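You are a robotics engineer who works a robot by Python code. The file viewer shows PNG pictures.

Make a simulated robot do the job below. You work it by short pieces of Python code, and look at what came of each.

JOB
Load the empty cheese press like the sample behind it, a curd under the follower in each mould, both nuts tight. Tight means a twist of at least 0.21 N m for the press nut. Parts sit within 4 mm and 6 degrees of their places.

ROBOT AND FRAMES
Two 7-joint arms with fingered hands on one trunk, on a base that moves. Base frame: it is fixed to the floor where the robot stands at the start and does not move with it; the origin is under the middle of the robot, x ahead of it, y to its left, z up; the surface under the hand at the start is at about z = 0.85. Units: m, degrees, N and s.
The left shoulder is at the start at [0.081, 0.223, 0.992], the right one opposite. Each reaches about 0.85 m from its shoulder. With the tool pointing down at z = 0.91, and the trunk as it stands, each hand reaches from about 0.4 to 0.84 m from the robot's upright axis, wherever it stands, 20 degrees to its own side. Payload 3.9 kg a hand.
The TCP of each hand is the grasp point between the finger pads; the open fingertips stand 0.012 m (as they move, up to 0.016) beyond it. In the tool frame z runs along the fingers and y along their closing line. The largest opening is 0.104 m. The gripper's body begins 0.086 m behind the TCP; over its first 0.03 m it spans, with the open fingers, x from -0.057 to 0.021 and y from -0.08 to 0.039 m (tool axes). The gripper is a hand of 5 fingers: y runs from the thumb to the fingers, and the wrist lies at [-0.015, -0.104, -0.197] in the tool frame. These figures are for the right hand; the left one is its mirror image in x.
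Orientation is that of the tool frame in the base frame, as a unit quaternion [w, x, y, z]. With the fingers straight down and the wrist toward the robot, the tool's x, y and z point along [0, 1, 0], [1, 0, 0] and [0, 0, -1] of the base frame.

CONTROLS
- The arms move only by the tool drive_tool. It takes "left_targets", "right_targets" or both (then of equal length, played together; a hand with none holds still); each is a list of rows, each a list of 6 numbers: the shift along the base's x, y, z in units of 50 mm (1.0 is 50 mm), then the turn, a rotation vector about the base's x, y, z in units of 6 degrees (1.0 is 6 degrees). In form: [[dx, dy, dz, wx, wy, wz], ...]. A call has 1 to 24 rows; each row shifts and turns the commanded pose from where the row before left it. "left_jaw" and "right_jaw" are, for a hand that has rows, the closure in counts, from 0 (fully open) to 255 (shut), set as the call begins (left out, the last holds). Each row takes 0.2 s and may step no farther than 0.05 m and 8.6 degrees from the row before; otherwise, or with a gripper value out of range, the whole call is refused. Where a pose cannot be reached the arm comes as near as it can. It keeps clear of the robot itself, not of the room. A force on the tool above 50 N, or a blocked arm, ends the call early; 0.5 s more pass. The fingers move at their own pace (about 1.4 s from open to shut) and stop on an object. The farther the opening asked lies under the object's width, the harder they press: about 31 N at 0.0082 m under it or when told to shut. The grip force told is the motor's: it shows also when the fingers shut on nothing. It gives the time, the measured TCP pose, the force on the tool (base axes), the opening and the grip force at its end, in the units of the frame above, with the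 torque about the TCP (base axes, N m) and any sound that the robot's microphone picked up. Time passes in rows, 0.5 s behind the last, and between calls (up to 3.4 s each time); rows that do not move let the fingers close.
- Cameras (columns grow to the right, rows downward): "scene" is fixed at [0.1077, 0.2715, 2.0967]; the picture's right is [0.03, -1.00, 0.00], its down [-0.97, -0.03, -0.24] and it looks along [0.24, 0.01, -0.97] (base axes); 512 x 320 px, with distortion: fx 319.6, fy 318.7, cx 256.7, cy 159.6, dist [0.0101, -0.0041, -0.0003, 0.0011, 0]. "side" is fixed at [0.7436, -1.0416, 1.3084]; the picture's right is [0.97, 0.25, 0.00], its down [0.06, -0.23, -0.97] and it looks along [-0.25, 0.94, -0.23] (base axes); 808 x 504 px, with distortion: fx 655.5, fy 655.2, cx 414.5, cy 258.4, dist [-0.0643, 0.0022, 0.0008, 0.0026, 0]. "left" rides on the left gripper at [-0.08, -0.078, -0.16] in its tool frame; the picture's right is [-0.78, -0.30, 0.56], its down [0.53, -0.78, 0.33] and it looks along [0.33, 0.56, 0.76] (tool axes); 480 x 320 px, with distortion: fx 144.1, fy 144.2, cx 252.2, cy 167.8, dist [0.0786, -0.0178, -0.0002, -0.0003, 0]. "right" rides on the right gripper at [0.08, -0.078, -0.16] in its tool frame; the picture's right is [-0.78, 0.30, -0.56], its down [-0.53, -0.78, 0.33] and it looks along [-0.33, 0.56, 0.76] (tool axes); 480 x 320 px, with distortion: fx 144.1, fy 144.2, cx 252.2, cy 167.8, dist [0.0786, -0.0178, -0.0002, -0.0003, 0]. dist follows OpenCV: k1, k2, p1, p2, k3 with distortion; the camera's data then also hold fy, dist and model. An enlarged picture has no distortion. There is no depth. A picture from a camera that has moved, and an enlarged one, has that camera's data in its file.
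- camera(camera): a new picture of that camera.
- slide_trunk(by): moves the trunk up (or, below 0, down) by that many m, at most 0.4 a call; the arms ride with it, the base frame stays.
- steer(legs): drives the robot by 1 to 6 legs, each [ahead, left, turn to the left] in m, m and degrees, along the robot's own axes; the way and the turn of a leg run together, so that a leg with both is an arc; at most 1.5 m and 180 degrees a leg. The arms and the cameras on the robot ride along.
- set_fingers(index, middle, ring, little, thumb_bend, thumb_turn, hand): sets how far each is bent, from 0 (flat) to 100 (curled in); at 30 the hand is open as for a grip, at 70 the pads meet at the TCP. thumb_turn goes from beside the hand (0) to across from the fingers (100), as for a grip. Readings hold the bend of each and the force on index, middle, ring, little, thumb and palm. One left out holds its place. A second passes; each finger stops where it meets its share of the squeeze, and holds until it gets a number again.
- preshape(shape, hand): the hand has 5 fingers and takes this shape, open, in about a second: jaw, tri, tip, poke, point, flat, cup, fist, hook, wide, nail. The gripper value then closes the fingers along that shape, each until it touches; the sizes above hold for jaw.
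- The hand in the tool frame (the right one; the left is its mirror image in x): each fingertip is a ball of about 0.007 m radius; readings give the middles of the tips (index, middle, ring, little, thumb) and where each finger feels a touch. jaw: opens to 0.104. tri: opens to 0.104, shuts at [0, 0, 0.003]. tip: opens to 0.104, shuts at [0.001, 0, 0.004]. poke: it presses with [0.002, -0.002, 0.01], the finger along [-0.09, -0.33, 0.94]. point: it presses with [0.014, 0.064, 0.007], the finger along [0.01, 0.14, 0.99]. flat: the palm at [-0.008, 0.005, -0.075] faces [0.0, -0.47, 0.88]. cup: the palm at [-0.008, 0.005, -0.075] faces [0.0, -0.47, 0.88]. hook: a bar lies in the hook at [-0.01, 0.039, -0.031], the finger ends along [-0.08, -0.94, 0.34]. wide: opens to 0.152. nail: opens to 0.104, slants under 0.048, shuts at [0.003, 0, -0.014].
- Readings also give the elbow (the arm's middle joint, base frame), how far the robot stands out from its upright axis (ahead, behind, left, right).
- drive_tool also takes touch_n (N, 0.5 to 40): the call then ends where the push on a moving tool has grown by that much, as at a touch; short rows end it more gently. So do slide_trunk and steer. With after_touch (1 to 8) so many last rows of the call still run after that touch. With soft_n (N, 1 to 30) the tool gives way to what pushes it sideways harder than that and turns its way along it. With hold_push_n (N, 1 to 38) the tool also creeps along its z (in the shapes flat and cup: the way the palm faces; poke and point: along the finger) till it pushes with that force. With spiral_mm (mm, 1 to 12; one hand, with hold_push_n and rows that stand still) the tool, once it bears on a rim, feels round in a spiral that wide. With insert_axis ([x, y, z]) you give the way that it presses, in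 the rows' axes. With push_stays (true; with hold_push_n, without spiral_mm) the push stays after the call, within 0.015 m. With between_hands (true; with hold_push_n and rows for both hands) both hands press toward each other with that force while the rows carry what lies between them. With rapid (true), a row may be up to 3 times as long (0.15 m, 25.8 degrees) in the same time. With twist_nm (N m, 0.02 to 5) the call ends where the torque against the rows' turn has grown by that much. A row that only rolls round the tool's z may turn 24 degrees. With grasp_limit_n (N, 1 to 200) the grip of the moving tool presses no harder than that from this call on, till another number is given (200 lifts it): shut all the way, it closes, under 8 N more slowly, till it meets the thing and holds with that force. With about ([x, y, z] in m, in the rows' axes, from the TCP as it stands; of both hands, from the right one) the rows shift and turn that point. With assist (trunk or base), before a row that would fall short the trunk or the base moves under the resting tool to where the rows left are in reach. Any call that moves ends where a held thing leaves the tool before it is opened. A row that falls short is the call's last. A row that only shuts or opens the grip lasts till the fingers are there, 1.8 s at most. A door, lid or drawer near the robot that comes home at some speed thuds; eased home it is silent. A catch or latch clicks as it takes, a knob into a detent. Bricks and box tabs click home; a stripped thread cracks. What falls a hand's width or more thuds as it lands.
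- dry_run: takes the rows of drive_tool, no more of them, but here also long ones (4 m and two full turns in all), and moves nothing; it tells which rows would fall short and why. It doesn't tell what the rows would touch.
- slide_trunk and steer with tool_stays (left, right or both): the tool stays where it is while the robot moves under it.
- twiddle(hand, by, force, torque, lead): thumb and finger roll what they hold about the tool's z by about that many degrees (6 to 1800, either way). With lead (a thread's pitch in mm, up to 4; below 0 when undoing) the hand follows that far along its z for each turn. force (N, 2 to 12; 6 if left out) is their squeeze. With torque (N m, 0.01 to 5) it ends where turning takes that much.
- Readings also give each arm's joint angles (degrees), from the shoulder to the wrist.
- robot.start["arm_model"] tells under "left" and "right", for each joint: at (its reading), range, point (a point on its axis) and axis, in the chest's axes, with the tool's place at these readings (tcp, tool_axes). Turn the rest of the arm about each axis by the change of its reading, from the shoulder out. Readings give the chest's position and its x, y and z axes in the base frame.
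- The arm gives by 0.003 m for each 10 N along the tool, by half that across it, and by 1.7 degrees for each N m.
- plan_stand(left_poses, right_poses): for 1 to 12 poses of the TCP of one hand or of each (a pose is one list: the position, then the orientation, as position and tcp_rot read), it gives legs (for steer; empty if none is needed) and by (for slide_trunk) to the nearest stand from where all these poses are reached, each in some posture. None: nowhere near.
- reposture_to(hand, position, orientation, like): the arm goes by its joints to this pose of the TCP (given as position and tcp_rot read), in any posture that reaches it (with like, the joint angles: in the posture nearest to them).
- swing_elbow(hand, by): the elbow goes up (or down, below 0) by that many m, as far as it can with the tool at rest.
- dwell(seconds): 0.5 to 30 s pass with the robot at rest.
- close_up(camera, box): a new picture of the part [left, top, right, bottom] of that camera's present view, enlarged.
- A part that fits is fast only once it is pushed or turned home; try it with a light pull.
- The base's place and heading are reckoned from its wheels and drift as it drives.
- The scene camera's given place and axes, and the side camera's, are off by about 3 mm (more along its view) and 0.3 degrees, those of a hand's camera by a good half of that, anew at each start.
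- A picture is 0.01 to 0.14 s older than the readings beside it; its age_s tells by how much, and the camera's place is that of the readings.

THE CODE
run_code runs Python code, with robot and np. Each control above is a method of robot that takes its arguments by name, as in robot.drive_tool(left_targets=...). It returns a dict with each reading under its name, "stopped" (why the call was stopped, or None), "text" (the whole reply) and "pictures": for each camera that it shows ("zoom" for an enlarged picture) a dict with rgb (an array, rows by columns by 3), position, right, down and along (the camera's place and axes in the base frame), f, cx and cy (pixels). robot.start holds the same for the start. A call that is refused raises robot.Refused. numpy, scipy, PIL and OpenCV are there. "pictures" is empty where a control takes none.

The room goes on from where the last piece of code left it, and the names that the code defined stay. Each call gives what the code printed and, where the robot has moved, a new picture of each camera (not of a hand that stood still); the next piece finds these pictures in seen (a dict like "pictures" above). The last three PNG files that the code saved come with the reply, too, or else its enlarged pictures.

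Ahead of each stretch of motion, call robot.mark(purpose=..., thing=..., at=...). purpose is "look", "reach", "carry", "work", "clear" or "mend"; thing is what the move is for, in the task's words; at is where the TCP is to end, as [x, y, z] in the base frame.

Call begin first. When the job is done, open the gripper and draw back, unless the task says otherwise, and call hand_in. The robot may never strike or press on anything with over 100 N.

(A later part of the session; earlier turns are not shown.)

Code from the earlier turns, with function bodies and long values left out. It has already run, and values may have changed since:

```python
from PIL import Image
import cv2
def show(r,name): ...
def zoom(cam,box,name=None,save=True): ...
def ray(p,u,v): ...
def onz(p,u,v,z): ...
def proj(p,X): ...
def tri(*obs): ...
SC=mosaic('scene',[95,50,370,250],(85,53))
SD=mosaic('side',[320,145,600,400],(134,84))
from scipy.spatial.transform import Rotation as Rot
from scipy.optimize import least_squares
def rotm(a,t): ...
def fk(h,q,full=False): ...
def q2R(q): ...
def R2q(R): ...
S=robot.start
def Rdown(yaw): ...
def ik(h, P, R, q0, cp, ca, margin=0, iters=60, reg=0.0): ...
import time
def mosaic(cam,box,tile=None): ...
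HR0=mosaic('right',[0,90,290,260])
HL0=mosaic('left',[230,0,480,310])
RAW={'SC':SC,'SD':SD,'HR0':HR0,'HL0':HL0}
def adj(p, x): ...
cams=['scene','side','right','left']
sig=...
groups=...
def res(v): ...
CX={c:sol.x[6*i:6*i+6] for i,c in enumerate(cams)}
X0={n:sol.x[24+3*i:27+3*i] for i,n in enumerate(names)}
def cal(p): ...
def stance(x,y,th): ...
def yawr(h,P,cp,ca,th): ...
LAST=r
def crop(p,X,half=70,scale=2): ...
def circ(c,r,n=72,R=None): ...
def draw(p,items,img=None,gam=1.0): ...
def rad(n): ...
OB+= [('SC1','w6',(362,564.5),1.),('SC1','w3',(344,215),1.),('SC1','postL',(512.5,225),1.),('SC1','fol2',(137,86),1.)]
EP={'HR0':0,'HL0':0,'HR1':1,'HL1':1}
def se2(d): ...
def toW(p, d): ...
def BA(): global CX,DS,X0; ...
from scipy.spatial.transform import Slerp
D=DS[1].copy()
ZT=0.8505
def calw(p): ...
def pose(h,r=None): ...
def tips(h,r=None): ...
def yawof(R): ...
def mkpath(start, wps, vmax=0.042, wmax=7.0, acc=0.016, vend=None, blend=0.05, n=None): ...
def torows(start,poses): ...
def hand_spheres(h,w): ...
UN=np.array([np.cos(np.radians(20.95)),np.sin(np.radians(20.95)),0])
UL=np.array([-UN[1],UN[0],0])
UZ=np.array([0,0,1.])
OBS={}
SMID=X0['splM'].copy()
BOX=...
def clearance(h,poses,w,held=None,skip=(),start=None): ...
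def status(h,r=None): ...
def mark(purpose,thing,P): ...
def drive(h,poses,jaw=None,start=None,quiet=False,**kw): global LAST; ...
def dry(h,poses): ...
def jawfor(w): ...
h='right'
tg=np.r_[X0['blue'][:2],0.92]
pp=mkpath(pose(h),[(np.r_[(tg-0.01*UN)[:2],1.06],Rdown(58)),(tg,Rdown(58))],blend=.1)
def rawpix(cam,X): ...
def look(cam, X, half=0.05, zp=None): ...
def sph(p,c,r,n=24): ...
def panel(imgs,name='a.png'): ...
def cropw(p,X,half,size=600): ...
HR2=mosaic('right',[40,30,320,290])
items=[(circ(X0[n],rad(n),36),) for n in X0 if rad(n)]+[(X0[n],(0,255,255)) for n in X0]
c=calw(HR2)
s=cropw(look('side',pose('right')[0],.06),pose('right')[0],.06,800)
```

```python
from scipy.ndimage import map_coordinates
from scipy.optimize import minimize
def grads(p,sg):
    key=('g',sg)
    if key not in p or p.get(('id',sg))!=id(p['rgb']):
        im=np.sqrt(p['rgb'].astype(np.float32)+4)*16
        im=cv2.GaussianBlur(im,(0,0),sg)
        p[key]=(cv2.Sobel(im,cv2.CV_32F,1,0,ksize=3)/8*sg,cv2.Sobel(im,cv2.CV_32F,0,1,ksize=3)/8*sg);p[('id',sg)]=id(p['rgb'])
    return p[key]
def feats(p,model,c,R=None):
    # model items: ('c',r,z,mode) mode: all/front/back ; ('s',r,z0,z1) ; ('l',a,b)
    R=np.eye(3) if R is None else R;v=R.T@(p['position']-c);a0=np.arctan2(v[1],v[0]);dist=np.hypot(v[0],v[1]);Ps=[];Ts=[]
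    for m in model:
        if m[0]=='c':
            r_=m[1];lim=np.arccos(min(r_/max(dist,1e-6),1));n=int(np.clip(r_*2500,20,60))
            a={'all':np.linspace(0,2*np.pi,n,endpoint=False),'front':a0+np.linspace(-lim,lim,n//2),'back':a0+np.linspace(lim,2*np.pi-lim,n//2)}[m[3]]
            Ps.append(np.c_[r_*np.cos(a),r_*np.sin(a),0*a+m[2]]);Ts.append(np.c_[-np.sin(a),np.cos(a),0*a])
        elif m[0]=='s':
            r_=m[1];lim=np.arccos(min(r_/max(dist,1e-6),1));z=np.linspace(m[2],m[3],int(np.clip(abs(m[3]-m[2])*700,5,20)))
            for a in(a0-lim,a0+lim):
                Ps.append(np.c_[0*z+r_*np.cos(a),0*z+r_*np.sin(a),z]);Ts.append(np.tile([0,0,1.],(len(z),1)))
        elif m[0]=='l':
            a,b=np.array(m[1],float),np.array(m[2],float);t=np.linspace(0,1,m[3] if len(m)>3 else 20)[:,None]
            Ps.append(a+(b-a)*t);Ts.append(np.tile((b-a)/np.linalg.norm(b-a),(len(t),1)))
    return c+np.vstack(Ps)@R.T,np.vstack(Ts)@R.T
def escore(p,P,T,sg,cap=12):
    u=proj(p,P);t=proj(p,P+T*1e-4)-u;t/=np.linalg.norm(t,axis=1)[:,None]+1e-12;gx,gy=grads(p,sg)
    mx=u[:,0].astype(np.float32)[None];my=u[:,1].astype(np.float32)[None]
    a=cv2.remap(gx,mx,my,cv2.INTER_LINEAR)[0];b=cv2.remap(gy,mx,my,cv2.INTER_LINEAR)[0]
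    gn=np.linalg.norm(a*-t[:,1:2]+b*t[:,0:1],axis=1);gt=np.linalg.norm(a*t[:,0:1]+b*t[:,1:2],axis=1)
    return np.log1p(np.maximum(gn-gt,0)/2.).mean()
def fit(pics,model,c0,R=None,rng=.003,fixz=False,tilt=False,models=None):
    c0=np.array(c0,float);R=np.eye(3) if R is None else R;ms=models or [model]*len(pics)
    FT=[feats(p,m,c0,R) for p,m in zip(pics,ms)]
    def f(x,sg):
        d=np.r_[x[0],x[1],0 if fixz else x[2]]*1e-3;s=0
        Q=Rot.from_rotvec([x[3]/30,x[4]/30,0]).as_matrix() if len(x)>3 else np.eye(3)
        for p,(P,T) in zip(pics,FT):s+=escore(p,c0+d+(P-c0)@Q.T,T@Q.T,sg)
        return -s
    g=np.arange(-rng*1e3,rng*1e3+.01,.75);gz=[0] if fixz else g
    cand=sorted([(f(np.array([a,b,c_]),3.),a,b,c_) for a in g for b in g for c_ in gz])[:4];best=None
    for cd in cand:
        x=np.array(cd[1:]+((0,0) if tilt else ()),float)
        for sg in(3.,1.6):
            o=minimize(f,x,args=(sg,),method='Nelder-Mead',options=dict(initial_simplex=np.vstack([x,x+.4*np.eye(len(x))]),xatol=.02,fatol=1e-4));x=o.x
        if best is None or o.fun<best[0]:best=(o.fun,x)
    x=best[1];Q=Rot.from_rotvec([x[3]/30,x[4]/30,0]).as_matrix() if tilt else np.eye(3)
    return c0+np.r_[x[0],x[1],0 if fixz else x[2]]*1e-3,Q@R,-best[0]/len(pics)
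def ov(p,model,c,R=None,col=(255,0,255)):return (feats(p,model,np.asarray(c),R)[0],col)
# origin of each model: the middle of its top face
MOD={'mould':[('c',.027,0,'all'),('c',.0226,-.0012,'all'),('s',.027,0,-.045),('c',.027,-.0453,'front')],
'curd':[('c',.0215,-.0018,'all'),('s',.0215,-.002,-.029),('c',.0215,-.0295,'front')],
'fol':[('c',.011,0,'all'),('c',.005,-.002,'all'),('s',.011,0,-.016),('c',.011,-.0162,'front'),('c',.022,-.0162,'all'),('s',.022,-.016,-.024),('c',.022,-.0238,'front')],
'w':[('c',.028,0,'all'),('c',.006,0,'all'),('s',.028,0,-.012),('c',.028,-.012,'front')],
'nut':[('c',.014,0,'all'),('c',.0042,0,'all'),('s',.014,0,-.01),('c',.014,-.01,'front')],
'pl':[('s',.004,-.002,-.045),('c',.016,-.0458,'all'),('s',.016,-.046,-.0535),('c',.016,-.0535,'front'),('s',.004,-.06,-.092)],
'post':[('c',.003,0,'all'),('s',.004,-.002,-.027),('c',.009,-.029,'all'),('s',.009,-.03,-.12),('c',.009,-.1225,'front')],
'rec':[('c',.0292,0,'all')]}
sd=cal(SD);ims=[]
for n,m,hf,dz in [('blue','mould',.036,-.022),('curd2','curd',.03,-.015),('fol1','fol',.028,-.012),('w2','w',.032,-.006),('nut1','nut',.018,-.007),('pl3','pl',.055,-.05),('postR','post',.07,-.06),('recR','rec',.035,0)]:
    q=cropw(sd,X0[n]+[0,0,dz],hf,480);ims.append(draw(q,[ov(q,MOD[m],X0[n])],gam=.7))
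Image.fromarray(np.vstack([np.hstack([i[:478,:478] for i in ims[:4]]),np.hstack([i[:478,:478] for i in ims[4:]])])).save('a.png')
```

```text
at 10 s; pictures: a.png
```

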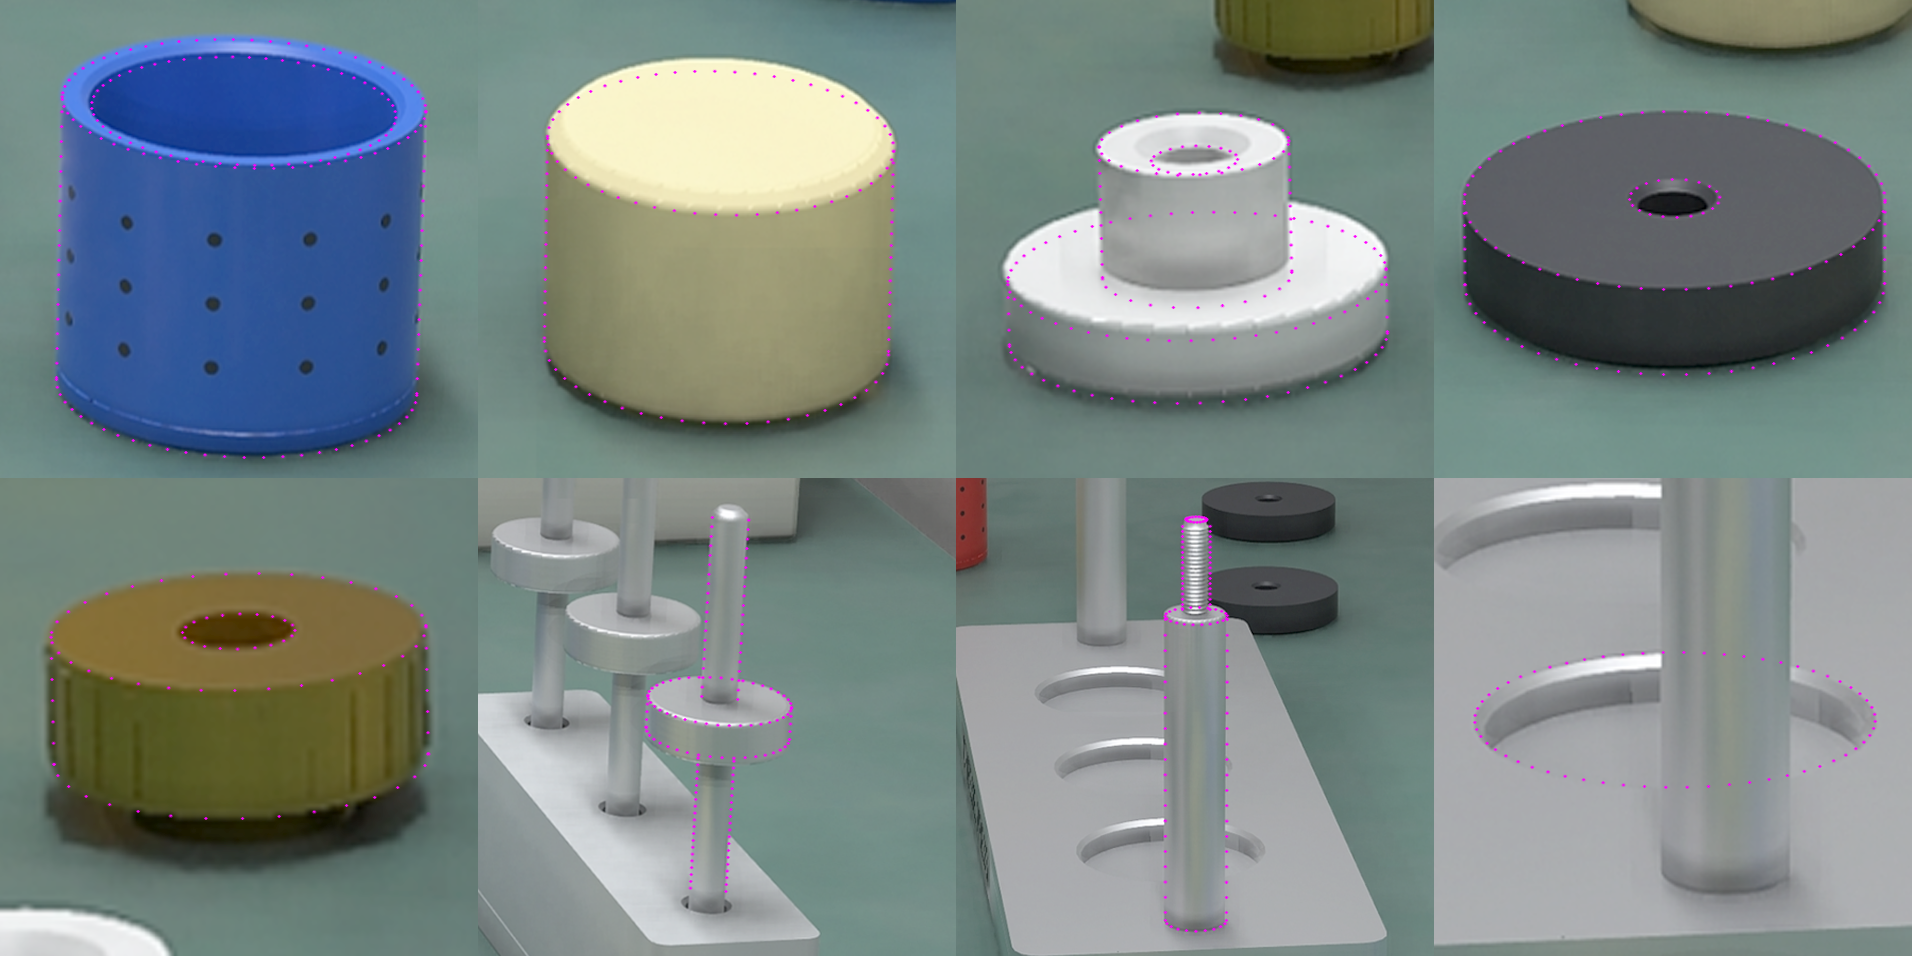

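```python
ZT=0.8515;BOX['table']=(X0['recM'],1,2,ZT)
MOD.update({'mould':[('c',.027,0,'all'),('c',.023,-.0013,'back'),('s',.027,0,-.044),('c',.027,-.0447,'front')],
'curd':[('c',.0215,-.002,'front'),('c',.0195,0,'back'),('s',.0215,-.002,-.029),('c',.0215,-.029,'front')],
'fol':[('c',.011,0,'all'),('c',.007,0,'all'),('s',.011,0,-.014),('c',.011,-.014,'front'),('c',.022,-.0143,'all'),('s',.0222,-.015,-.022),('c',.0222,-.0225,'front')],
'w':[('c',.028,0,'all'),('c',.006,0,'all'),('s',.028,0,-.011),('c',.028,-.011,'front')],
'nut':[('c',.014,0,'all'),('c',.0042,0,'all'),('s',.0142,0,-.0098),('c',.014,-.0098,'front')],
'pl':[('s',.004,-.002,-.045),('c',.016,-.0458,'all'),('s',.016,-.046,-.054),('c',.016,-.0545,'front'),('s',.004,-.06,-.092)]})
def modof(n):
    if n in('red','blue','yellow'):return MOD['mould']
    for k_ in('curd','fol','nut','post','pl','rec','w'):
        if n.startswith(k_):return MOD[k_]
def addview(name,m,ep,lst,sgm=1.5,show=True,rng=.003):
    RAW[name]=m;c=calw(m) 
    if m['cam'] in('left','right'):EP[name]=ep
    items=[]
    for n in lst:
        x,_,s=fit([c],modof(n),X0[n],fixz=True,rng=rng);print(n,((x-X0[n])*1000).round(2),round(s,2))
        z=(x-c['position'])@c['along'];OB.append((name,n,tuple(proj(c,x)),max(sgm,.0002*c['f']/z)));items.append(ov(c,modof(n),x))
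    return draw(c,items) if show else None
im=addview('HR2',HR2,1,['recR','recM','blue','curd1'])
OB.append(('HR2','postR',(336,401),3.));OB.append(('HR2','postRsh',(395,590),5.))
# replace hand-picked centres of moulds/curds by edge fits
OB=[o for o in OB if not(o[1] in('blue','curd1','curd2','curd3','recL','recM','recR') and o[0]!='HR2')]
for nm,lst in {'SC':['blue','curd1','curd2','curd3','recL','recM','recR'],'SD':['blue','curd1','curd2','curd3'],'HR0':['blue','curd1','curd2','curd3','recL','recM','recR'],'HL0':['blue','curd3','recL','recM','recR'],'HR1':['recL','recM','recR','yellow'],'HL1':['red','yellow','recL'],'SC1':['red','yellow','recL']}.items():
    p=RAW[nm];c=toW(cal(p),DS[EP[nm]]) if nm in EP else cal(p)
    for n in lst:
        x,_,s=fit([c],modof(n),X0[n],fixz=True,rng=.0015);OB.append((nm,n,tuple(proj(c,x)),1.2));print(nm,n,((x-X0[n])*1000).round(1)[:2],end='; ')
groups.append(['red','blue','yellow'])
BA();D=DS[1].copy()
for n in sorted(X0):print(n,X0[n],end=' | ')
```

```text
recR [-0.75  0.62  0.  ] 1.83
recM [-0.7   0.33  0.  ] 1.28
blue [-0.36  0.89  0.  ] 2.16
curd1 [-2.6   0.25  0.  ] 1.93
SC blue [0.6 0.1]; SC curd1 [ 0.6 -0.7]; SC curd2 [ 1.4 -1.5]; SC curd3 [ 1.6 -1.2]; SC recL [-0.5  0.5]; SC recM [-0.3  0.3]; SC recR [-0.2  0.4]; SD blue [-0.3  1.4]; SD curd1 [-0.6  1.2]; SD curd2 [-0.1  1.1]; SD curd3 [-0.   1.1]; HR0 blue [0.4 0.3]; HR0 curd1 [ 0.6 -0. ]; HR0 curd2 [ 1.2 -0.7]; HR0 curd3 [ 1.2 -0.6]; HR0 recL [-0.2 -0.1]; HR0 recM [-0.1 -0.1]; HR0 recR [0.  0.1]; HL0 blue [ 0.5 -0.5]; HL0 curd3 [ 1.2 -1.7]; HL0 recL [0.1 0.1]; HL0 recM [ 0.3 -0.1]; HL0 recR [ 0.4 -0.1]; HR1 recL [-0.  -0.2]; HR1 recM [ 0.1 -0.3]; HR1 recR [ 0.1 -0.2]; HR1 yellow [0.2 0.7]; HL1 red [-0.   2.6]; HL1 yellow [-0.   0.2]; HL1 recL [-0.2  0.7]; SC1 red [0.3 2.4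]; SC1 yellow [0.4 0.8]; SC1 recL [-0.6  0.5]; scene [ 0.1851 -0.7869  3.6222] [ 0.092   0.0869 -0.0508]
side [-0.8057 -1.4999  0.4469] [-0.0784  0.0246  0.0507]
right [-1.3095  1.6033 -1.0583] [-0.0008 -0.1406 -0.0483]
left [ 0.553  -1.3484 -0.1161] [ 0.0178 -0.0624 -0.0183]
DS [[ 0.007   0.0059 -0.0057]
 [-0.0712 -0.0832 -0.435 ]]
[[-0.07 -0.02  0.01 -0.02 -0.02 -0.01]
 [ 0.09 -0.02 -0.01  0.02  0.01  0.01]
 [ 0.1   0.01 -0.12 -0.    0.02  0.01]
 [-0.22 -0.01  0.04 -0.02 -0.03  0.01]
 [ 0.04  0.03  0.04  0.02 -0.   -0.02]]
rms 0.41450295244758917
('HR1', 'fol2', (516, 138), 1.5) [ 2.6219 -0.2338]
('HR2', 'curd1', (np.float64(601.5094966199744), np.float64(1383.2186502593668)), 1.5) [ 1.9512 -0.0436]
('SD', 'curd1', (np.float64(605.0637053281587), np.float64(1248.5290724074714)), 1.2) [-1.5017 -0.5025]
bar0 [0.4312 0.8476 0.8656] | bar1 [0.3792 0.8125 0.8656] | bar2 [0.3116 0.7663 0.8656] | bar3 [0.245  0.721  0.8647] | bar4 [0.1932 0.6855 0.8647] | blue [0.5865 0.0454 0.8976] | curd1 [ 0.4787 -0.0016  0.8835] | curd2 [ 0.5841 -0.0975  0.8835] | curd3 [ 0.6784 -0.0979  0.8835] | fl1 [0.6963 0.0737 0.9511] | fl2 [0.7177 0.0177 0.9511] | fl3 [ 0.7391 -0.0381  0.9511] | fol1 [0.3081 0.134  0.8759] | fol2 [0.4654 0.6161 0.8759] | fol3 [0.5606 0.78   0.875 ] | hole1 [0.6963 0.0734 0.9013] | hole2 [0.7178 0.017  0.9013] | hole3 [ 0.739  -0.0388  0.9013] | nut1 [0.2888 0.2362 0.8657] | nut2 [0.1433 0.5174 0.8657] | pl1 [0.696  0.0737 0.9966] | pl2 [0.7177 0.0178 0.9966] | pl3 [ 0.739  -0.0382  0.9966] | postL [0.3539 0.3539 0.9971] | postLsh [0.3539 0.3538 0.9692] | postR [0.4574 0.0836 0.997 ] | postRsh [0.4574 0.0836 0.9693] | recL [0.3763 0.2952 0.8739] | recM [0.4055 0.2187 0.8739] | recR [0.4348 0.1422 0.8739] | red [0.2308 0.5219 0.8976] | snutR [0.6866 0.4065 1.1172] |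 splL [0.6058 0.6185 1.1687] | splM [0.6348 0.5417 1.1687] | splR [0.664  0.4654 1.1687] | w1 [0.3491 0.0073 0.8635] | w2 [ 0.4894 -0.0958  0.8635] | w3 [0.3862 0.4746 0.8635] | w4 [0.3567 0.6041 0.8636] | w5 [0.0997 0.646  0.8636] | w6 [0.1615 0.4472 0.8635] | yellow [0.2137 0.3662 0.8976] |
at 10 s; pictures: none, as the robot has not moved
```

```python
c0=cal(SC)
X0['fol3']=onz(c0,239,427,0.8759);X0['bar3']=onz(c0,274,901,.8656);X0['bar4']=onz(c0,320,985,.8656)
def grip(h,force,n=1,**kw):
    global LAST
    LAST=robot.drive_tool(**{h+'_targets':[[0.]*6]*n,h+'_jaw':255},grasp_limit_n=force,**kw);status(h);return LAST
h='right';tg=np.r_[X0['blue'][:2],0.892]
drive(h,mkpath(pose(h),[(tg,Rdown(58))]))
grip(h,10)
```

```text
right t 11.9 stop None P [0.5858 0.0465 0.8929] yaw 57.9 z [ 0.002  0.006 -1.   ] F [0.0, 0.4, 0.9] T [-0.02, 0.02, -0.05] w 0.0807 g 0.1 [0.0, 0.0, 0.0, 0.0, 0.0, 0.0]
  q [80.3, 47.2, -90.0, 85.7, 81.3, -43.7, 2.8] elbow [0.3734, -0.3075, 1.1413] tips [[0.0096, 0.0473, 0.0033], [-0.0091, 0.0468, 0.0046], [0.0008, -0.0483, 0.0027]]
   right joints allow a turn about the tool's z of: [170.0, -80.0]
  err mm [-0.7  1.2  0.9]
right t 14.0 stop None P [0.5862 0.0461 0.8928] yaw 57.9 z [ 0.002  0.006 -1.   ] F [-0.8, -0.4, -0.1] T [0.03, 0.01, 0.01] w 0.0461 g 10.1 [5.0, 5.0, 0.0, 0.1, 9.8, 0.0]
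  q [80.3, 47.2, -90.0, 85.6, 81.3, -43.7, 2.8] elbow [0.3734, -0.3075, 1.1413] tips [[0.0087, 0.028, 0.0039], [-0.0093, 0.0282, 0.0037], [0.0001, -0.0345, 0.0037]]
   left_mean force: [0.17, -0.01, 0.07]
   right_mean force: [-0.02, -0.01, 0.03]
   right_touch: [[0.0067, 0.0245, 0.0038], [-0.0075, 0.0242, 0.0039], -, -, [0.0002, -0.0288, 0.0032]]
   right joints allow a turn about the tool's z of: [170.0, -80.0]
at 14 s; pictures: scene, right, side
```

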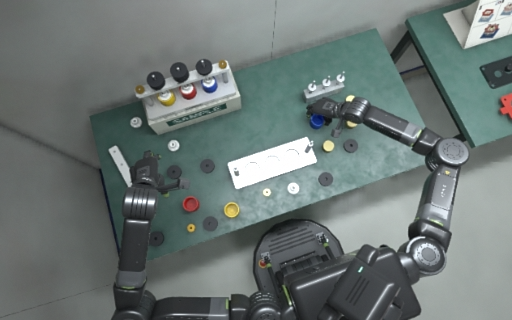

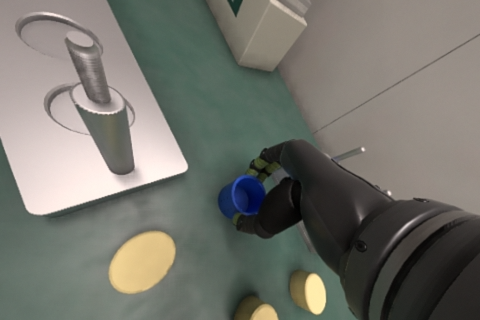

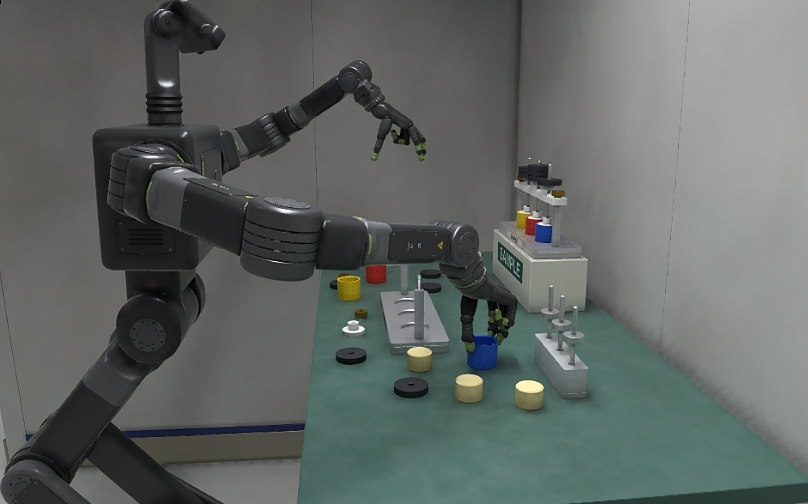

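```python
CMD={'right':(np.r_[0.5865,0.0454,0.892]+[0,.0014,.0003],Rdown(58)),'left':None}
def drive(h,poses,jaw=None,quiet=False,**kw):
    global LAST
    rows=torows(cmd(h),poses);a={h+'_targets':rows}
    if jaw is not None:a[h+'_jaw']=int(jaw)
    LAST=robot.drive_tool(**a,**kw)
    CMD[h]=None if (LAST['stopped'] or 'hold_push_n' in kw or 'soft_n' in kw) else poses[-1]
    if not quiet or LAST['stopped']:
        status(h);print('  err mm',((pose(h)[0]-poses[-1][0])*1000).round(1))
    return LAST
def cmd(h):return CMD[h] or pose(h)
def dry(h,poses):
    t=robot.dry_run(**{h+'_targets':torows(cmd(h),poses)})['text'];print('dry',len(poses),t.split('\n')[0][:600] if t.startswith('every') else t[:800])
HELD={}
def measure(h,model,c0,R0=None,cams_=None,half=.04,extra=(),tilt=True,rng=.003,name='a.png',dz=-.015,store=True,size=600):
    c0=np.array(c0,float);ctr=c0+[0,0,dz]
    ps=[look(c,ctr,half*1.15) for c in (cams_ or [h,'side'])]
    c,R,s=fit(ps,model,c0,R0,tilt=tilt,rng=rng);P,T=pose(h)
    print('fit',c,'d mm',((c-c0)*1000).round(1),'axis deg',np.degrees(R[:2,2]).round(1),'score %.2f'%s,'in tool',(T.T@(c-P)*1000).round(1))
    if store:HELD[h]=(T.T@(c-P),T.T@R)
    ims=[]
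    for p in ps:
        q=cropw(p,ctr,half,size);ims.append(draw(q,[ov(q,model,c,R)]+[ov(q,m,x,col=(0,255,255)) for m,x in extra],gam=.7))
    panel(ims,name);return c,R,ps
def heldpts(h,r_,H):
    c,R=HELD[h];return np.vstack([circ(c+R@[0,0,-z],r_,16,R) for z in(0,H/2,H)])
def held(h):
    P,T=pose(h);return P+T@HELD[h][0],T@HELD[h][1]
def tcp_for(h,c,T):return np.asarray(c)-T@HELD[h][0]
c,R,ps=measure('right',MOD['mould'],X0['blue'])
T=Rdown(61);tg=tcp_for('right',X0['recR']+[0,0,.045+.006],T)
P=pose('right')[0]
mid=X0['recR']+0.045*UN+0.01*UL
pp=mkpath(cmd('right'),[(np.r_[P[:2],.945],None),(np.r_[mid[:2],.96],T),(tg+[0,0,.018],T),(tg,T)],blend=.04)
hp=heldpts('right',.027,.045)
print(clearance('right',pp,.034,hp,skip=('blue','table')));print(clearance('right',[(tg-[0,0,.012],T)]*2,.042,None,skip=('blue','table')))
dry('right',pp)
```

```text
fit [0.5847 0.0413 0.8989] d mm [-1.8 -4.1  1.3] axis deg [1.2 1.7] score 1.34 in tool [-1.3 -4.9 -6.2]
[('base', (0.0048, 8, 70)), ('postR', (0.0172, 4, 3)), ('postRsh', (0.0196, 4, 0)), ('fl1', (0.0474, 0, 16))]
[('postR', (0.0086, 0, 22)), ('base', (0.0188, 0, 0)), ('postRsh', (0.0215, 0, 3)), ('fol1', (0.0834, 0, 0))]
dry 10 every row is in reach
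at 14 s; pictures: scene, side, a.png
```

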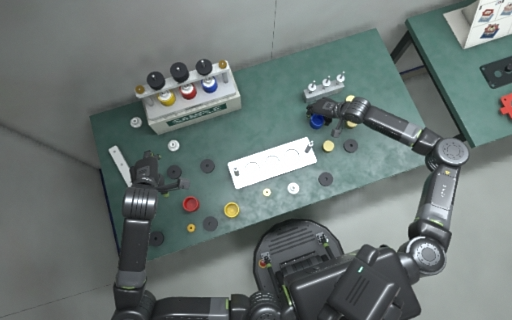

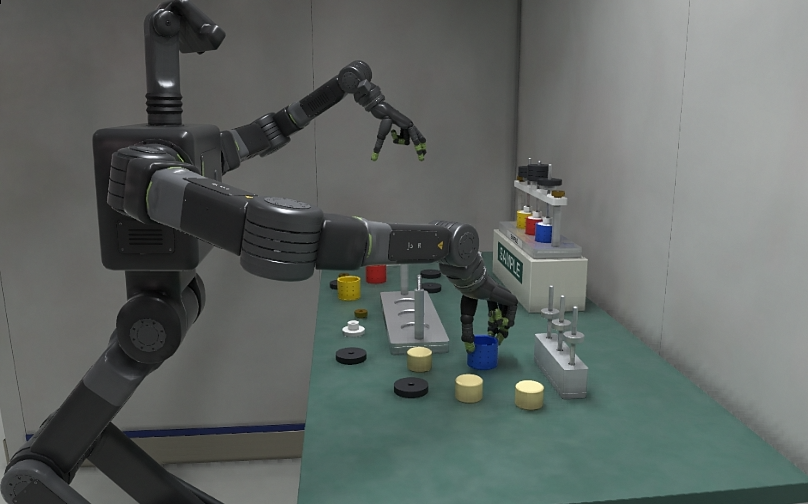

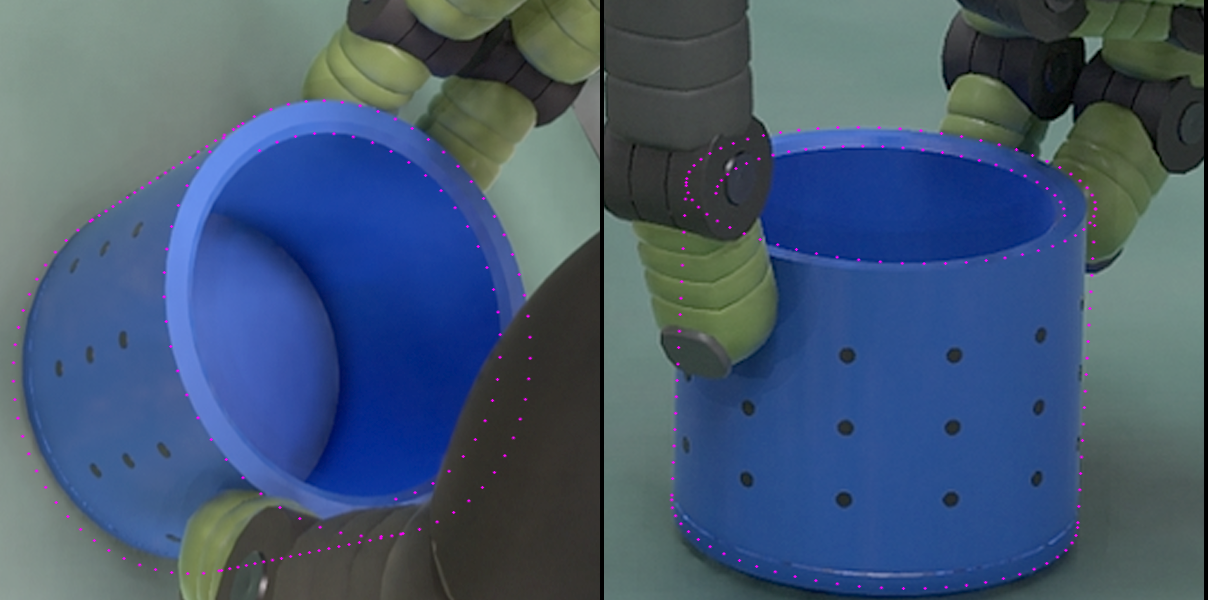

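```python
for z in(.8965,.8975):
    for pp_,nm in((ps,'both'),(ps[:1],'hand')):
        c,R,s=fit(pp_,MOD['mould'],np.r_[0.5847,0.043,z],fixz=True,rng=.004);print(z,nm,c,s)
c,R,s=fit(ps,MOD['mould'],np.r_[0.5847,0.043,.897],rng=.003);print(c,s)
c,R,s=fit(ps,MOD['mould'],c,rng=.0008,tilt=True);print(c,s,np.degrees(R[:2,2]))
panel([draw(q,[ov(q,MOD['mould'],c,R)]) for q in [cropw(p,c-[0,0,.02],.04,800) for p in ps]])
```

```text
0.8965 both [0.5832 0.0448 0.8965] 1.1252289113747573
0.8965 hand [0.5865 0.0418 0.8965] 1.6126852085734027
0.8975 both [0.5859 0.0416 0.8975] 1.2126200609058166
0.8975 hand [0.5859 0.0415 0.8975] 1.5861683779247069
[0.5842 0.0407 0.8986] 1.226189354042004
[0.5847 0.0413 0.8989] 1.3471731388468031 [1.0886 1.7661]
at 14 s; pictures: a.png
```

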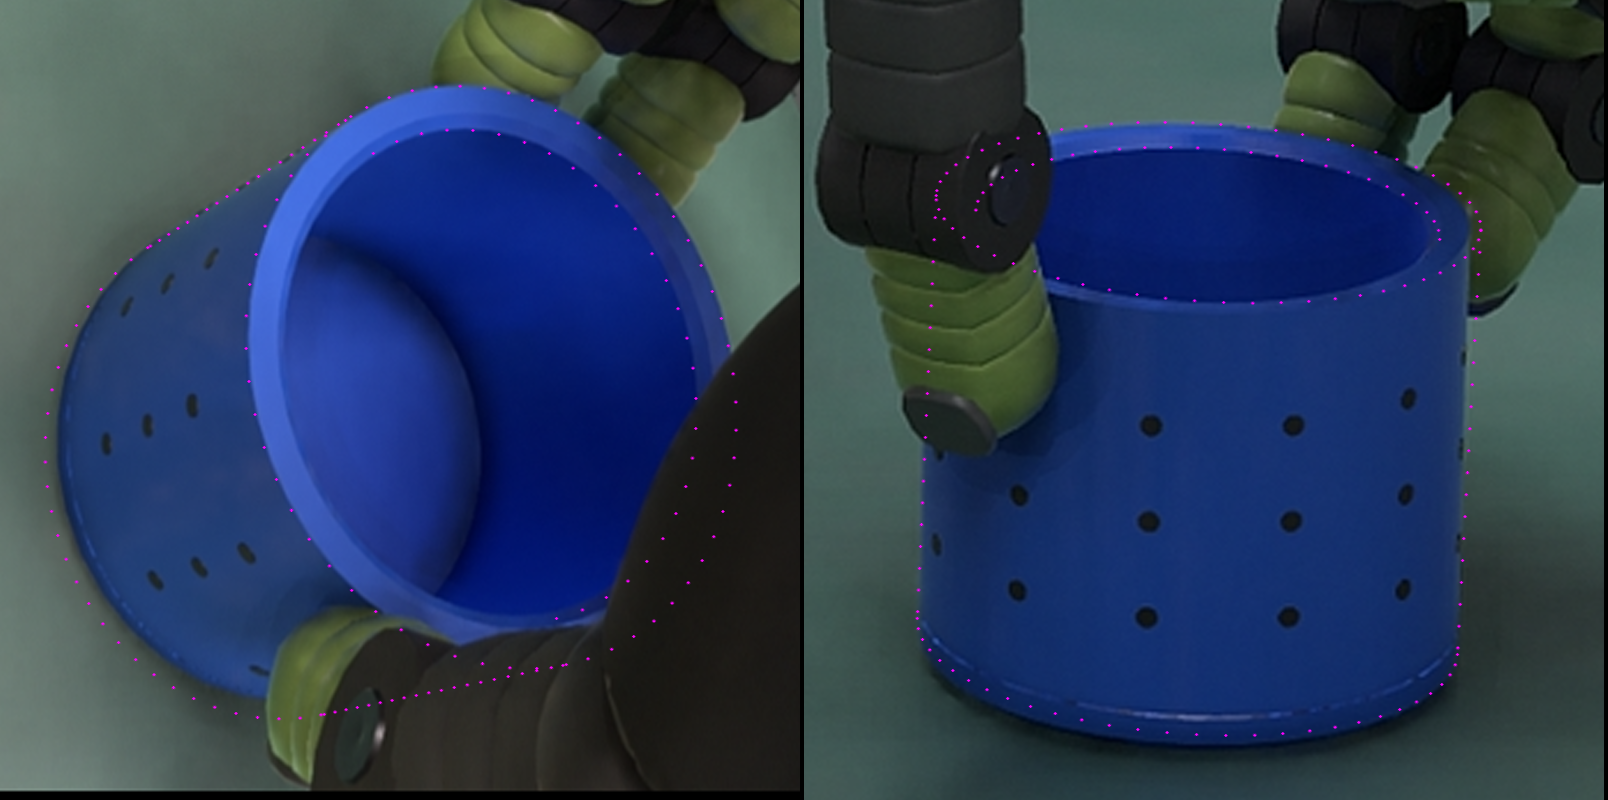

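```python
MNT={'right':(np.array([.08,-.078,-.16]),),'left':(np.array([-.08,-.078,-.16]),)}
# nominal mount from start data
for hh,pic in(('right',HR0),('left',HL0)):
    Rr=q2R(S[hh+'_tcp_rot']);A=np.array([pic['right'],pic['down'],pic['along']]).T
    MNT[hh]=(Rr.T@(pic['position']-np.array(S[hh+'_position'])),Rr.T@A);print(hh,MNT[hh][0])
def tcp_in_cam(hh):return -MNT[hh][1].T@MNT[hh][0]
def wob(p,x):
    # move camera by shift x[:3], turn x[3:] about the TCP (world axes)
    A=np.array([p['right'],p['down'],p['along']]).T;t=p['position']+A@tcp_in_cam(p['cam']);Q=Rot.from_rotvec(x[3:]).as_matrix();B=Q@A
    q=dict(p);q.update(position=t+x[:3]+Q@(p['position']-t),right=B[:,0],down=B[:,1],along=B[:,2]);return q
SW=np.r_[[.0008]*3,[np.radians(.2)]*3]
TIPOB=[('HR2',np.array([0.0096,0.0473,0.0033]),(1280,827)),('HR2',np.array([-0.0091,0.0468,0.0046]),(1338,868))]
def BA(verbose=True):
    global CX,DS,X0,DV
    names=sorted({o[1] for o in OB});ne=max(EP.values())+1;o0=24+3*ne
    hv=sorted(EP);o1=o0+3*len(names);ni={n:i for i,n in enumerate(names)}
    by={im:(np.array([ni[o[1]] for o in OB if o[0]==im]),np.array([o[2] for o in OB if o[0]==im],float),np.array([o[3] for o in OB if o[0]==im])) for im in RAW if any(o[0]==im for o in OB)}
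    RW={n:{k_:v for k_,v in p.items() if k_ in('position','right','down','along','f','cx','cy','cam')} for n,p in RAW.items()}
    def res(v):
        cx={c:v[6*i:6*i+6] for i,c in enumerate(cams)};XA=v[o0:o1].reshape(-1,3);X=dict(zip(names,XA))
        ds=v[24:o0].reshape(-1,3);dv=v[o1:].reshape(-1,6);r=[]
        for im,(ix,uv,s) in by.items():
            p=RW[im];pc=adj(p,cx[p['cam']])
            if im in EP:pc=wob(toW(pc,ds[EP[im]]),dv[hv.index(im)])
            r.append(((proj(pc,XA[ix])-uv)/s[:,None]).ravel())
        for im,t,uv in TIPOB:
            p=RW[im];m=MNT[p['cam']];pc=adj(dict(p,position=m[0],right=m[1][:,0],down=m[1][:,1],along=m[1][:,2]),cx[p['cam']]);r.append((proj(pc,t)-uv)/2.5)
        r+=[cx[c]/sig[c] for c in cams];r.append(ds[0]/np.array([.0003,.0003,.0005]));r.append((ds[1:]/.02).ravel())
        r.append((dv/SW).ravel())
        for g in groups:
            z=np.array([X[n][2] for n in g]);r.append((z-z.mean())/.0002)
        for a,b in [('postL','postLsh'),('postR','postRsh')]: r.append((X[a]-X[b])[:2]/.0002)
        m=(X['postL']+X['postR'])/2;u=(X['postL']-X['postR']);u/=np.linalg.norm(u)
        for n,a in(('recL',.082),('recM',0),('recR',-.082)):r.append((X[n]-m-a*u)[:2]/.0002)
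        return np.concatenate(r)
    ds0=np.zeros((ne,3));ds0[:len(DS)]=DS[:ne]
    if ne>len(DS):ds0[len(DS):]=D
    v0=np.r_[np.concatenate([CX[c] for c in cams]),ds0.ravel(),np.concatenate([X0[n] for n in names]),np.zeros(6*len(hv))]
    sol=least_squares(res,v0,loss='soft_l1',x_scale=0.001,max_nfev=25)
    CX={c:sol.x[6*i:6*i+6] for i,c in enumerate(cams)};DS=sol.x[24:o0].reshape(-1,3)
    X0.update({n:sol.x[o0+3*i:o0+3+3*i] for i,n in enumerate(names)});DV=dict(zip(hv,sol.x[o1:].reshape(-1,6)))
    for c in cams:print(c,(CX[c][:3]*1000).round(2),np.degrees(CX[c][3:]).round(3))
    print('DS',DS*[1000,1000,57.3])
    for n in hv:print(n,(DV[n]*([1000]*3+[57.3]*3)).round(2))
    r=res(sol.x)[:2*len(OB)].reshape(-1,2);print('rms',r.std());OO=[o for im in by for o in OB if o[0]==im]
    for o,e in zip(OO,r):
        if np.abs(e).max()>1.5:print(o[:2],e.round(1),end='; ')
HR3=mosaic('right',[10,10,340,320])
im=addview('HR3',HR3,1,['recR','recM','curd1','curd3','postR'],rng=.004)
Image.fromarray(im).save('a.png')
```

```text
right [ 0.0785 -0.0774 -0.1611]
left [-0.0803 -0.0769 -0.1605]
recR [ 2.16 -0.84  0.  ] 1.77
recM [ 2.02 -0.88  0.  ] 1.64
curd1 [ 5.01 -0.3   0.  ] 2.12
curd3 [1.78 0.61 0.  ] 2.4
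postR [ 2.35 -1.12  0.  ] 2.08
at 14 s; pictures: none, as the robot has not moved
```

```python
for nm,pic,rr in(('HR3',HR3,LAST),('last',LAST['pictures'].get('right'),LAST),('start',S['pictures']['right'],S),('HR0',HR0,S)):
    if pic is None:continue
    Rr=q2R(rr['right_tcp_rot']);A=np.array([pic['right'],pic['down'],pic['along']]).T
    print(nm,pic['position'],Rr.T@(pic['position']-np.array(rr['right_position'])),(Rr.T@A).T.ravel().round(4))
r_=robot.camera(camera='right');print(r_.keys(),r_['text'][:300],r_['pictures']['right']['position'])
Image.fromarray(cv2.resize(im,None,fx=.7,fy=.7,interpolation=cv2.INTER_AREA)).save('a.png')
```

```text
HR3 [0.4801 0.0154 1.0539] [ 0.0759 -0.0784 -0.1614] [-0.7776  0.2979 -0.5536 -0.5349 -0.7763  0.3337 -0.3303  0.5556  0.763 ]
start [0.2925 0.055  1.3255] [ 0.0785 -0.0774 -0.1611] [-0.7749  0.2955 -0.5587 -0.5355 -0.7766  0.332  -0.3357  0.5565  0.76  ]
HR0 [0.2925 0.055  1.3255] [ 0.0785 -0.0774 -0.1611] [-0.7749  0.2955 -0.5587 -0.5355 -0.7766  0.332  -0.3357  0.5565  0.76  ]
dict_keys(['stopped', 'text', 'taken', 'pictures']) taken [0.4801 0.0154 1.0539]
at 14 s; pictures: a.png
```

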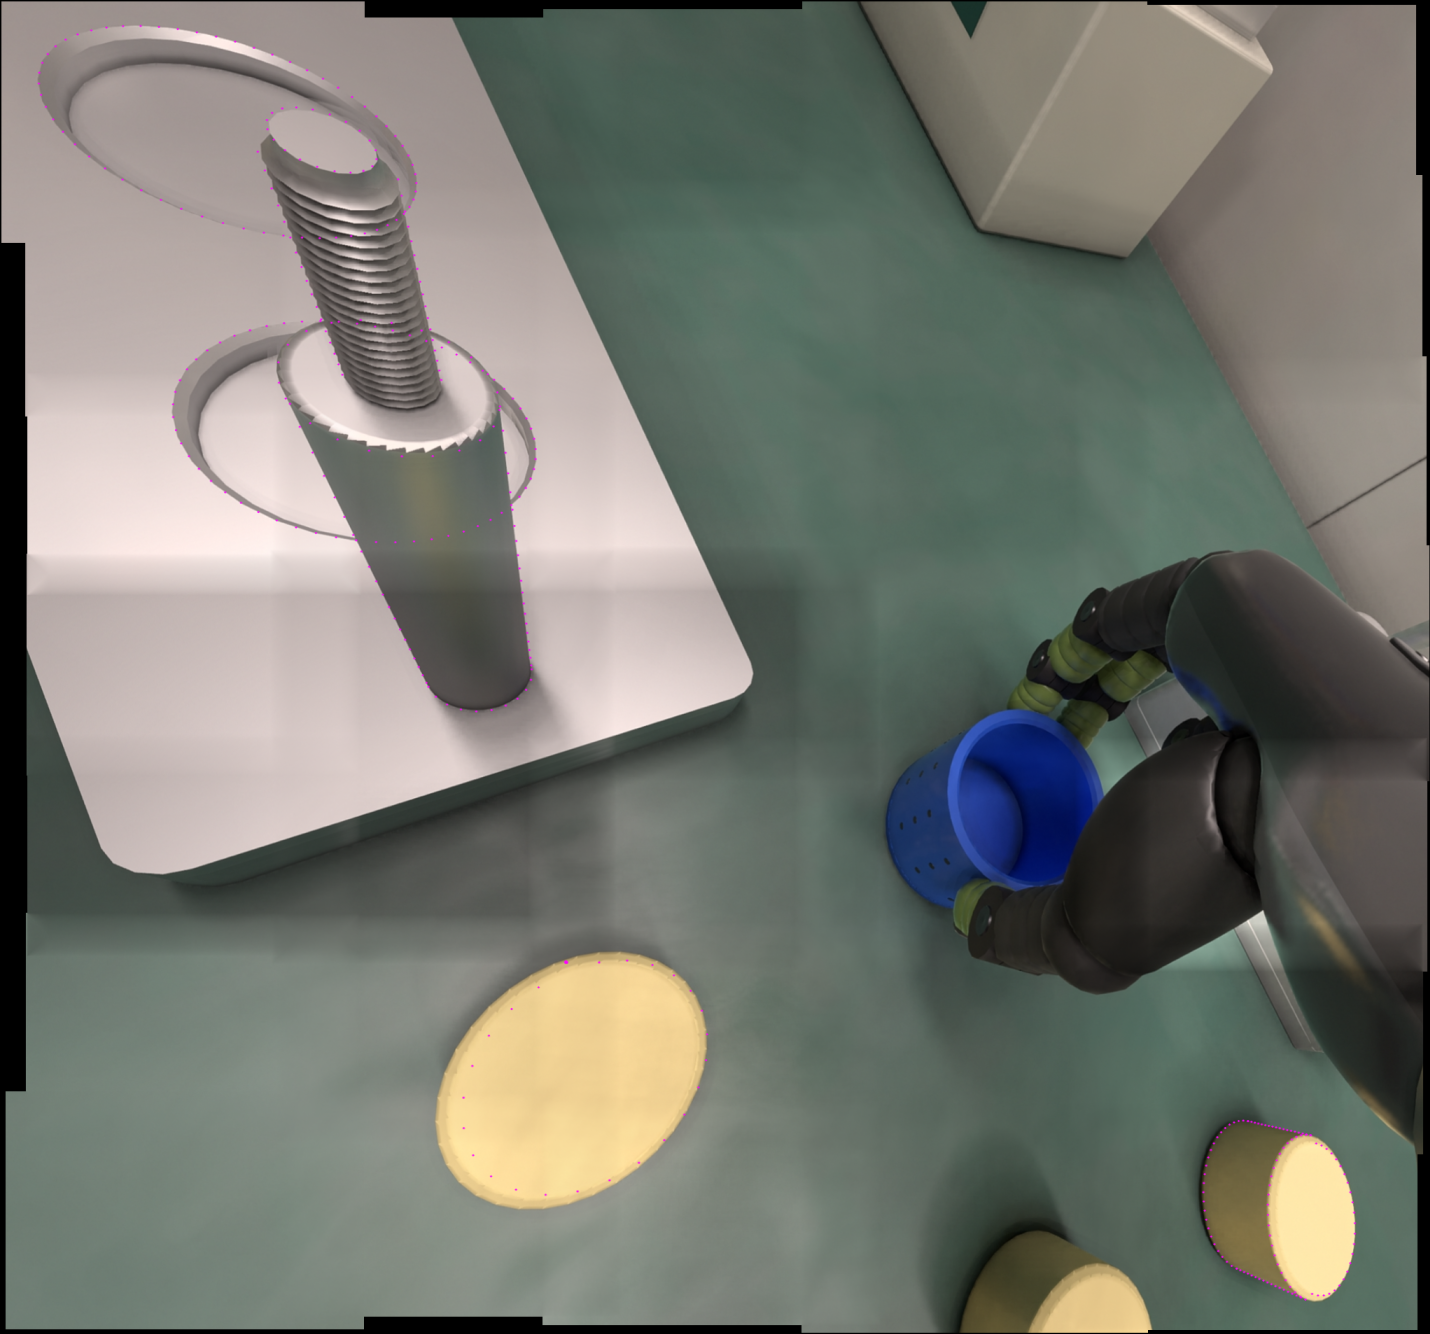

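```python
for hh,sx in(('right',1),('left',-1)):
    Rr=Rdown(0);pic=HR0 if hh=='right' else HL0
    MNT[hh]=(np.array([.08*sx,-.078,-.16]),MNT[hh][1])
SW=np.r_[[.0011]*3,[np.radians(.2)]*3]
OB=[o for o in OB if not(o[1]=='curd1' and o[0] in('HR2','HR3'))]
OB=[o for o in OB if not(o[1]=='postR' and o[0]=='HR3')]+[('HR3','postR',(322/.7,141/.7),3.),('HR3','postRsh',(388/.7,376/.7),6.)]
MOD['curd']=[('c',.0215,-.002,'all'),('c',.0195,0,'all'),('s',.0215,-.002,-.029),('c',.0215,-.029,'front')]
t=time.time();BA();D=DS[1].copy();print(time.time()-t)
for n in sorted(X0):print(n,X0[n],end=' | ')
def viewW(nm):
    p=RAW[nm];c=cal(p)
    return wob(toW(c,DS[EP[nm]]),DV[nm]) if nm in EP else c
UL=X0['postL']-X0['postR'];UL[2]=0;print('\nspan',np.linalg.norm(UL));UL/=np.linalg.norm(UL);UN=np.cross(UL,UZ);print(np.degrees(np.arctan2(UN[1],UN[0])))
PC=np.r_[((X0['postL']+X0['postR'])/2)[:2],X0['recM'][2]];RP=np.array([UN,UL,UZ]).T
for nm in['SC','HR0','HL0','HR1','HR2','HR3']:
    p=viewW(nm);out=[]
    for ax,sg_,rg_,ln in((0,1,(.045,.06),.15),(0,-1,(.045,.06),.15),(1,1,(.155,.175),.04),(1,-1,(.155,.175),.04)):
        best=[]
        for a in np.arange(*rg_,.0002):
            A=np.zeros(3);B=np.zeros(3);A[ax]=B[ax]=a*sg_;A[1-ax]=-ln;B[1-ax]=ln
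            best.append((escore(p,*feats(p,[('l',A,B,60)],PC,RP),1.6),a))
        out.append('%.4f(%.1f)'%max(best)[::-1])
    print(nm,out)
```

```text
scene [-0.32 -0.57  2.63] [ 0.152  0.104 -0.054]
side [ 0.34 -1.58 -1.25] [-0.079  0.021  0.011]
right [-0.7   0.51 -0.93] [ 0.003 -0.096 -0.037]
left [-0.09 -1.55  0.08] [ 0.045 -0.07  -0.04 ]
DS [[ 0.0108  0.0034  0.0006]
 [ 0.6301  0.0199 -0.3619]]
HL0 [0.29 0.02 0.34 0.02 0.01 0.04]
HL1 [ 0.25 -0.19 -0.16  0.04 -0.07  0.03]
HR0 [-0.46 -0.07  0.32  0.01 -0.01  0.01]
HR1 [-0.23  0.72 -0.58 -0.01  0.03  0.05]
HR2 [ 1.03 -0.31 -0.38  0.04  0.02  0.08]
HR3 [-1.08 -0.12  0.3  -0.04  0.02 -0.02]
rms 0.3517867701628456
('HR1', 'fol2') [ 2.5 -0.4]; 1.314229965209961
bar0 [0.4323 0.8482 0.8657] | bar1 [0.3802 0.8131 0.8657] | bar2 [0.3126 0.7668 0.8657] | bar3 [0.2442 0.7204 0.8656] | bar4 [0.1924 0.685  0.8656] | blue [0.5878 0.0452 0.8976] | curd1 [ 0.4807 -0.0018  0.8835] | curd2 [ 0.5855 -0.0979  0.8836] | curd3 [ 0.68   -0.0982  0.8836] | fl1 [0.6977 0.0736 0.9514] | fl2 [0.7192 0.0176 0.9513] | fl3 [ 0.7406 -0.0383  0.9514] | fol1 [0.309  0.1341 0.8758] | fol2 [0.4666 0.6166 0.8759] | fol3 [0.5593 0.7793 0.8759] | hole1 [0.6978 0.0733 0.9015] | hole2 [0.7194 0.0169 0.9015] | hole3 [ 0.7406 -0.039   0.9015] | nut1 [0.2896 0.2364 0.8656] | nut2 [0.1442 0.5177 0.8656] | pl1 [0.6974 0.0736 0.9969] | pl2 [0.7192 0.0177 0.9969] | pl3 [ 0.7406 -0.0384  0.9969] | postL [0.3548 0.3541 0.9972] | postLsh [0.3548 0.3541 0.9694] | postR [0.4584 0.0836 0.9971] | postRsh [0.4584 0.0836 0.9695] | recL [0.3773 0.2954 0.874 ] | recM [0.4066 0.2189 0.874 ] | recR [0.4359 0.1423 0.874 ] | red [0.2318 0.5222 0.8976] | snutR [0.6878 0.4069 1.1175] | splL [0.6068 0.6191 1.1692] | splM [0.6359 0.5422 1.1691] | splR [0.6652 0.4659 1.1692] | w1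 [0.3502 0.0071 0.8635] | w2 [ 0.4908 -0.0961  0.8635] | w3 [0.3872 0.475  0.8635] | w4 [0.3578 0.6045 0.8635] | w5 [0.1006 0.6464 0.8635] | w6 [0.1624 0.4475 0.8635] | yellow [0.2146 0.3665 0.8976] | 
span 0.28972322910723264
20.961391443342468
SC ['0.0554(3.4)', '0.0552(3.7)', '0.1682(3.6)', '0.1680(2.4)']
HR0 ['0.0552(3.2)', '0.0550(3.1)', '0.1550(0.0)', '0.1682(3.5)']
HL0 ['0.0552(3.4)', '0.0552(2.7)', '0.1684(2.8)', '0.1686(1.4)']
HR1 ['0.0556(3.3)', '0.0550(3.6)', '0.1682(2.4)', '0.1686(2.2)']
HR2 ['0.0552(2.1)', '0.0452(0.1)', '0.1748(0.0)', '0.1682(3.4)']
HR3 ['0.0550(2.0)', '0.0552(0.3)', '0.1748(0.0)', '0.1682(3.4)']
at 14 s; pictures: none, as the robot has not moved
```

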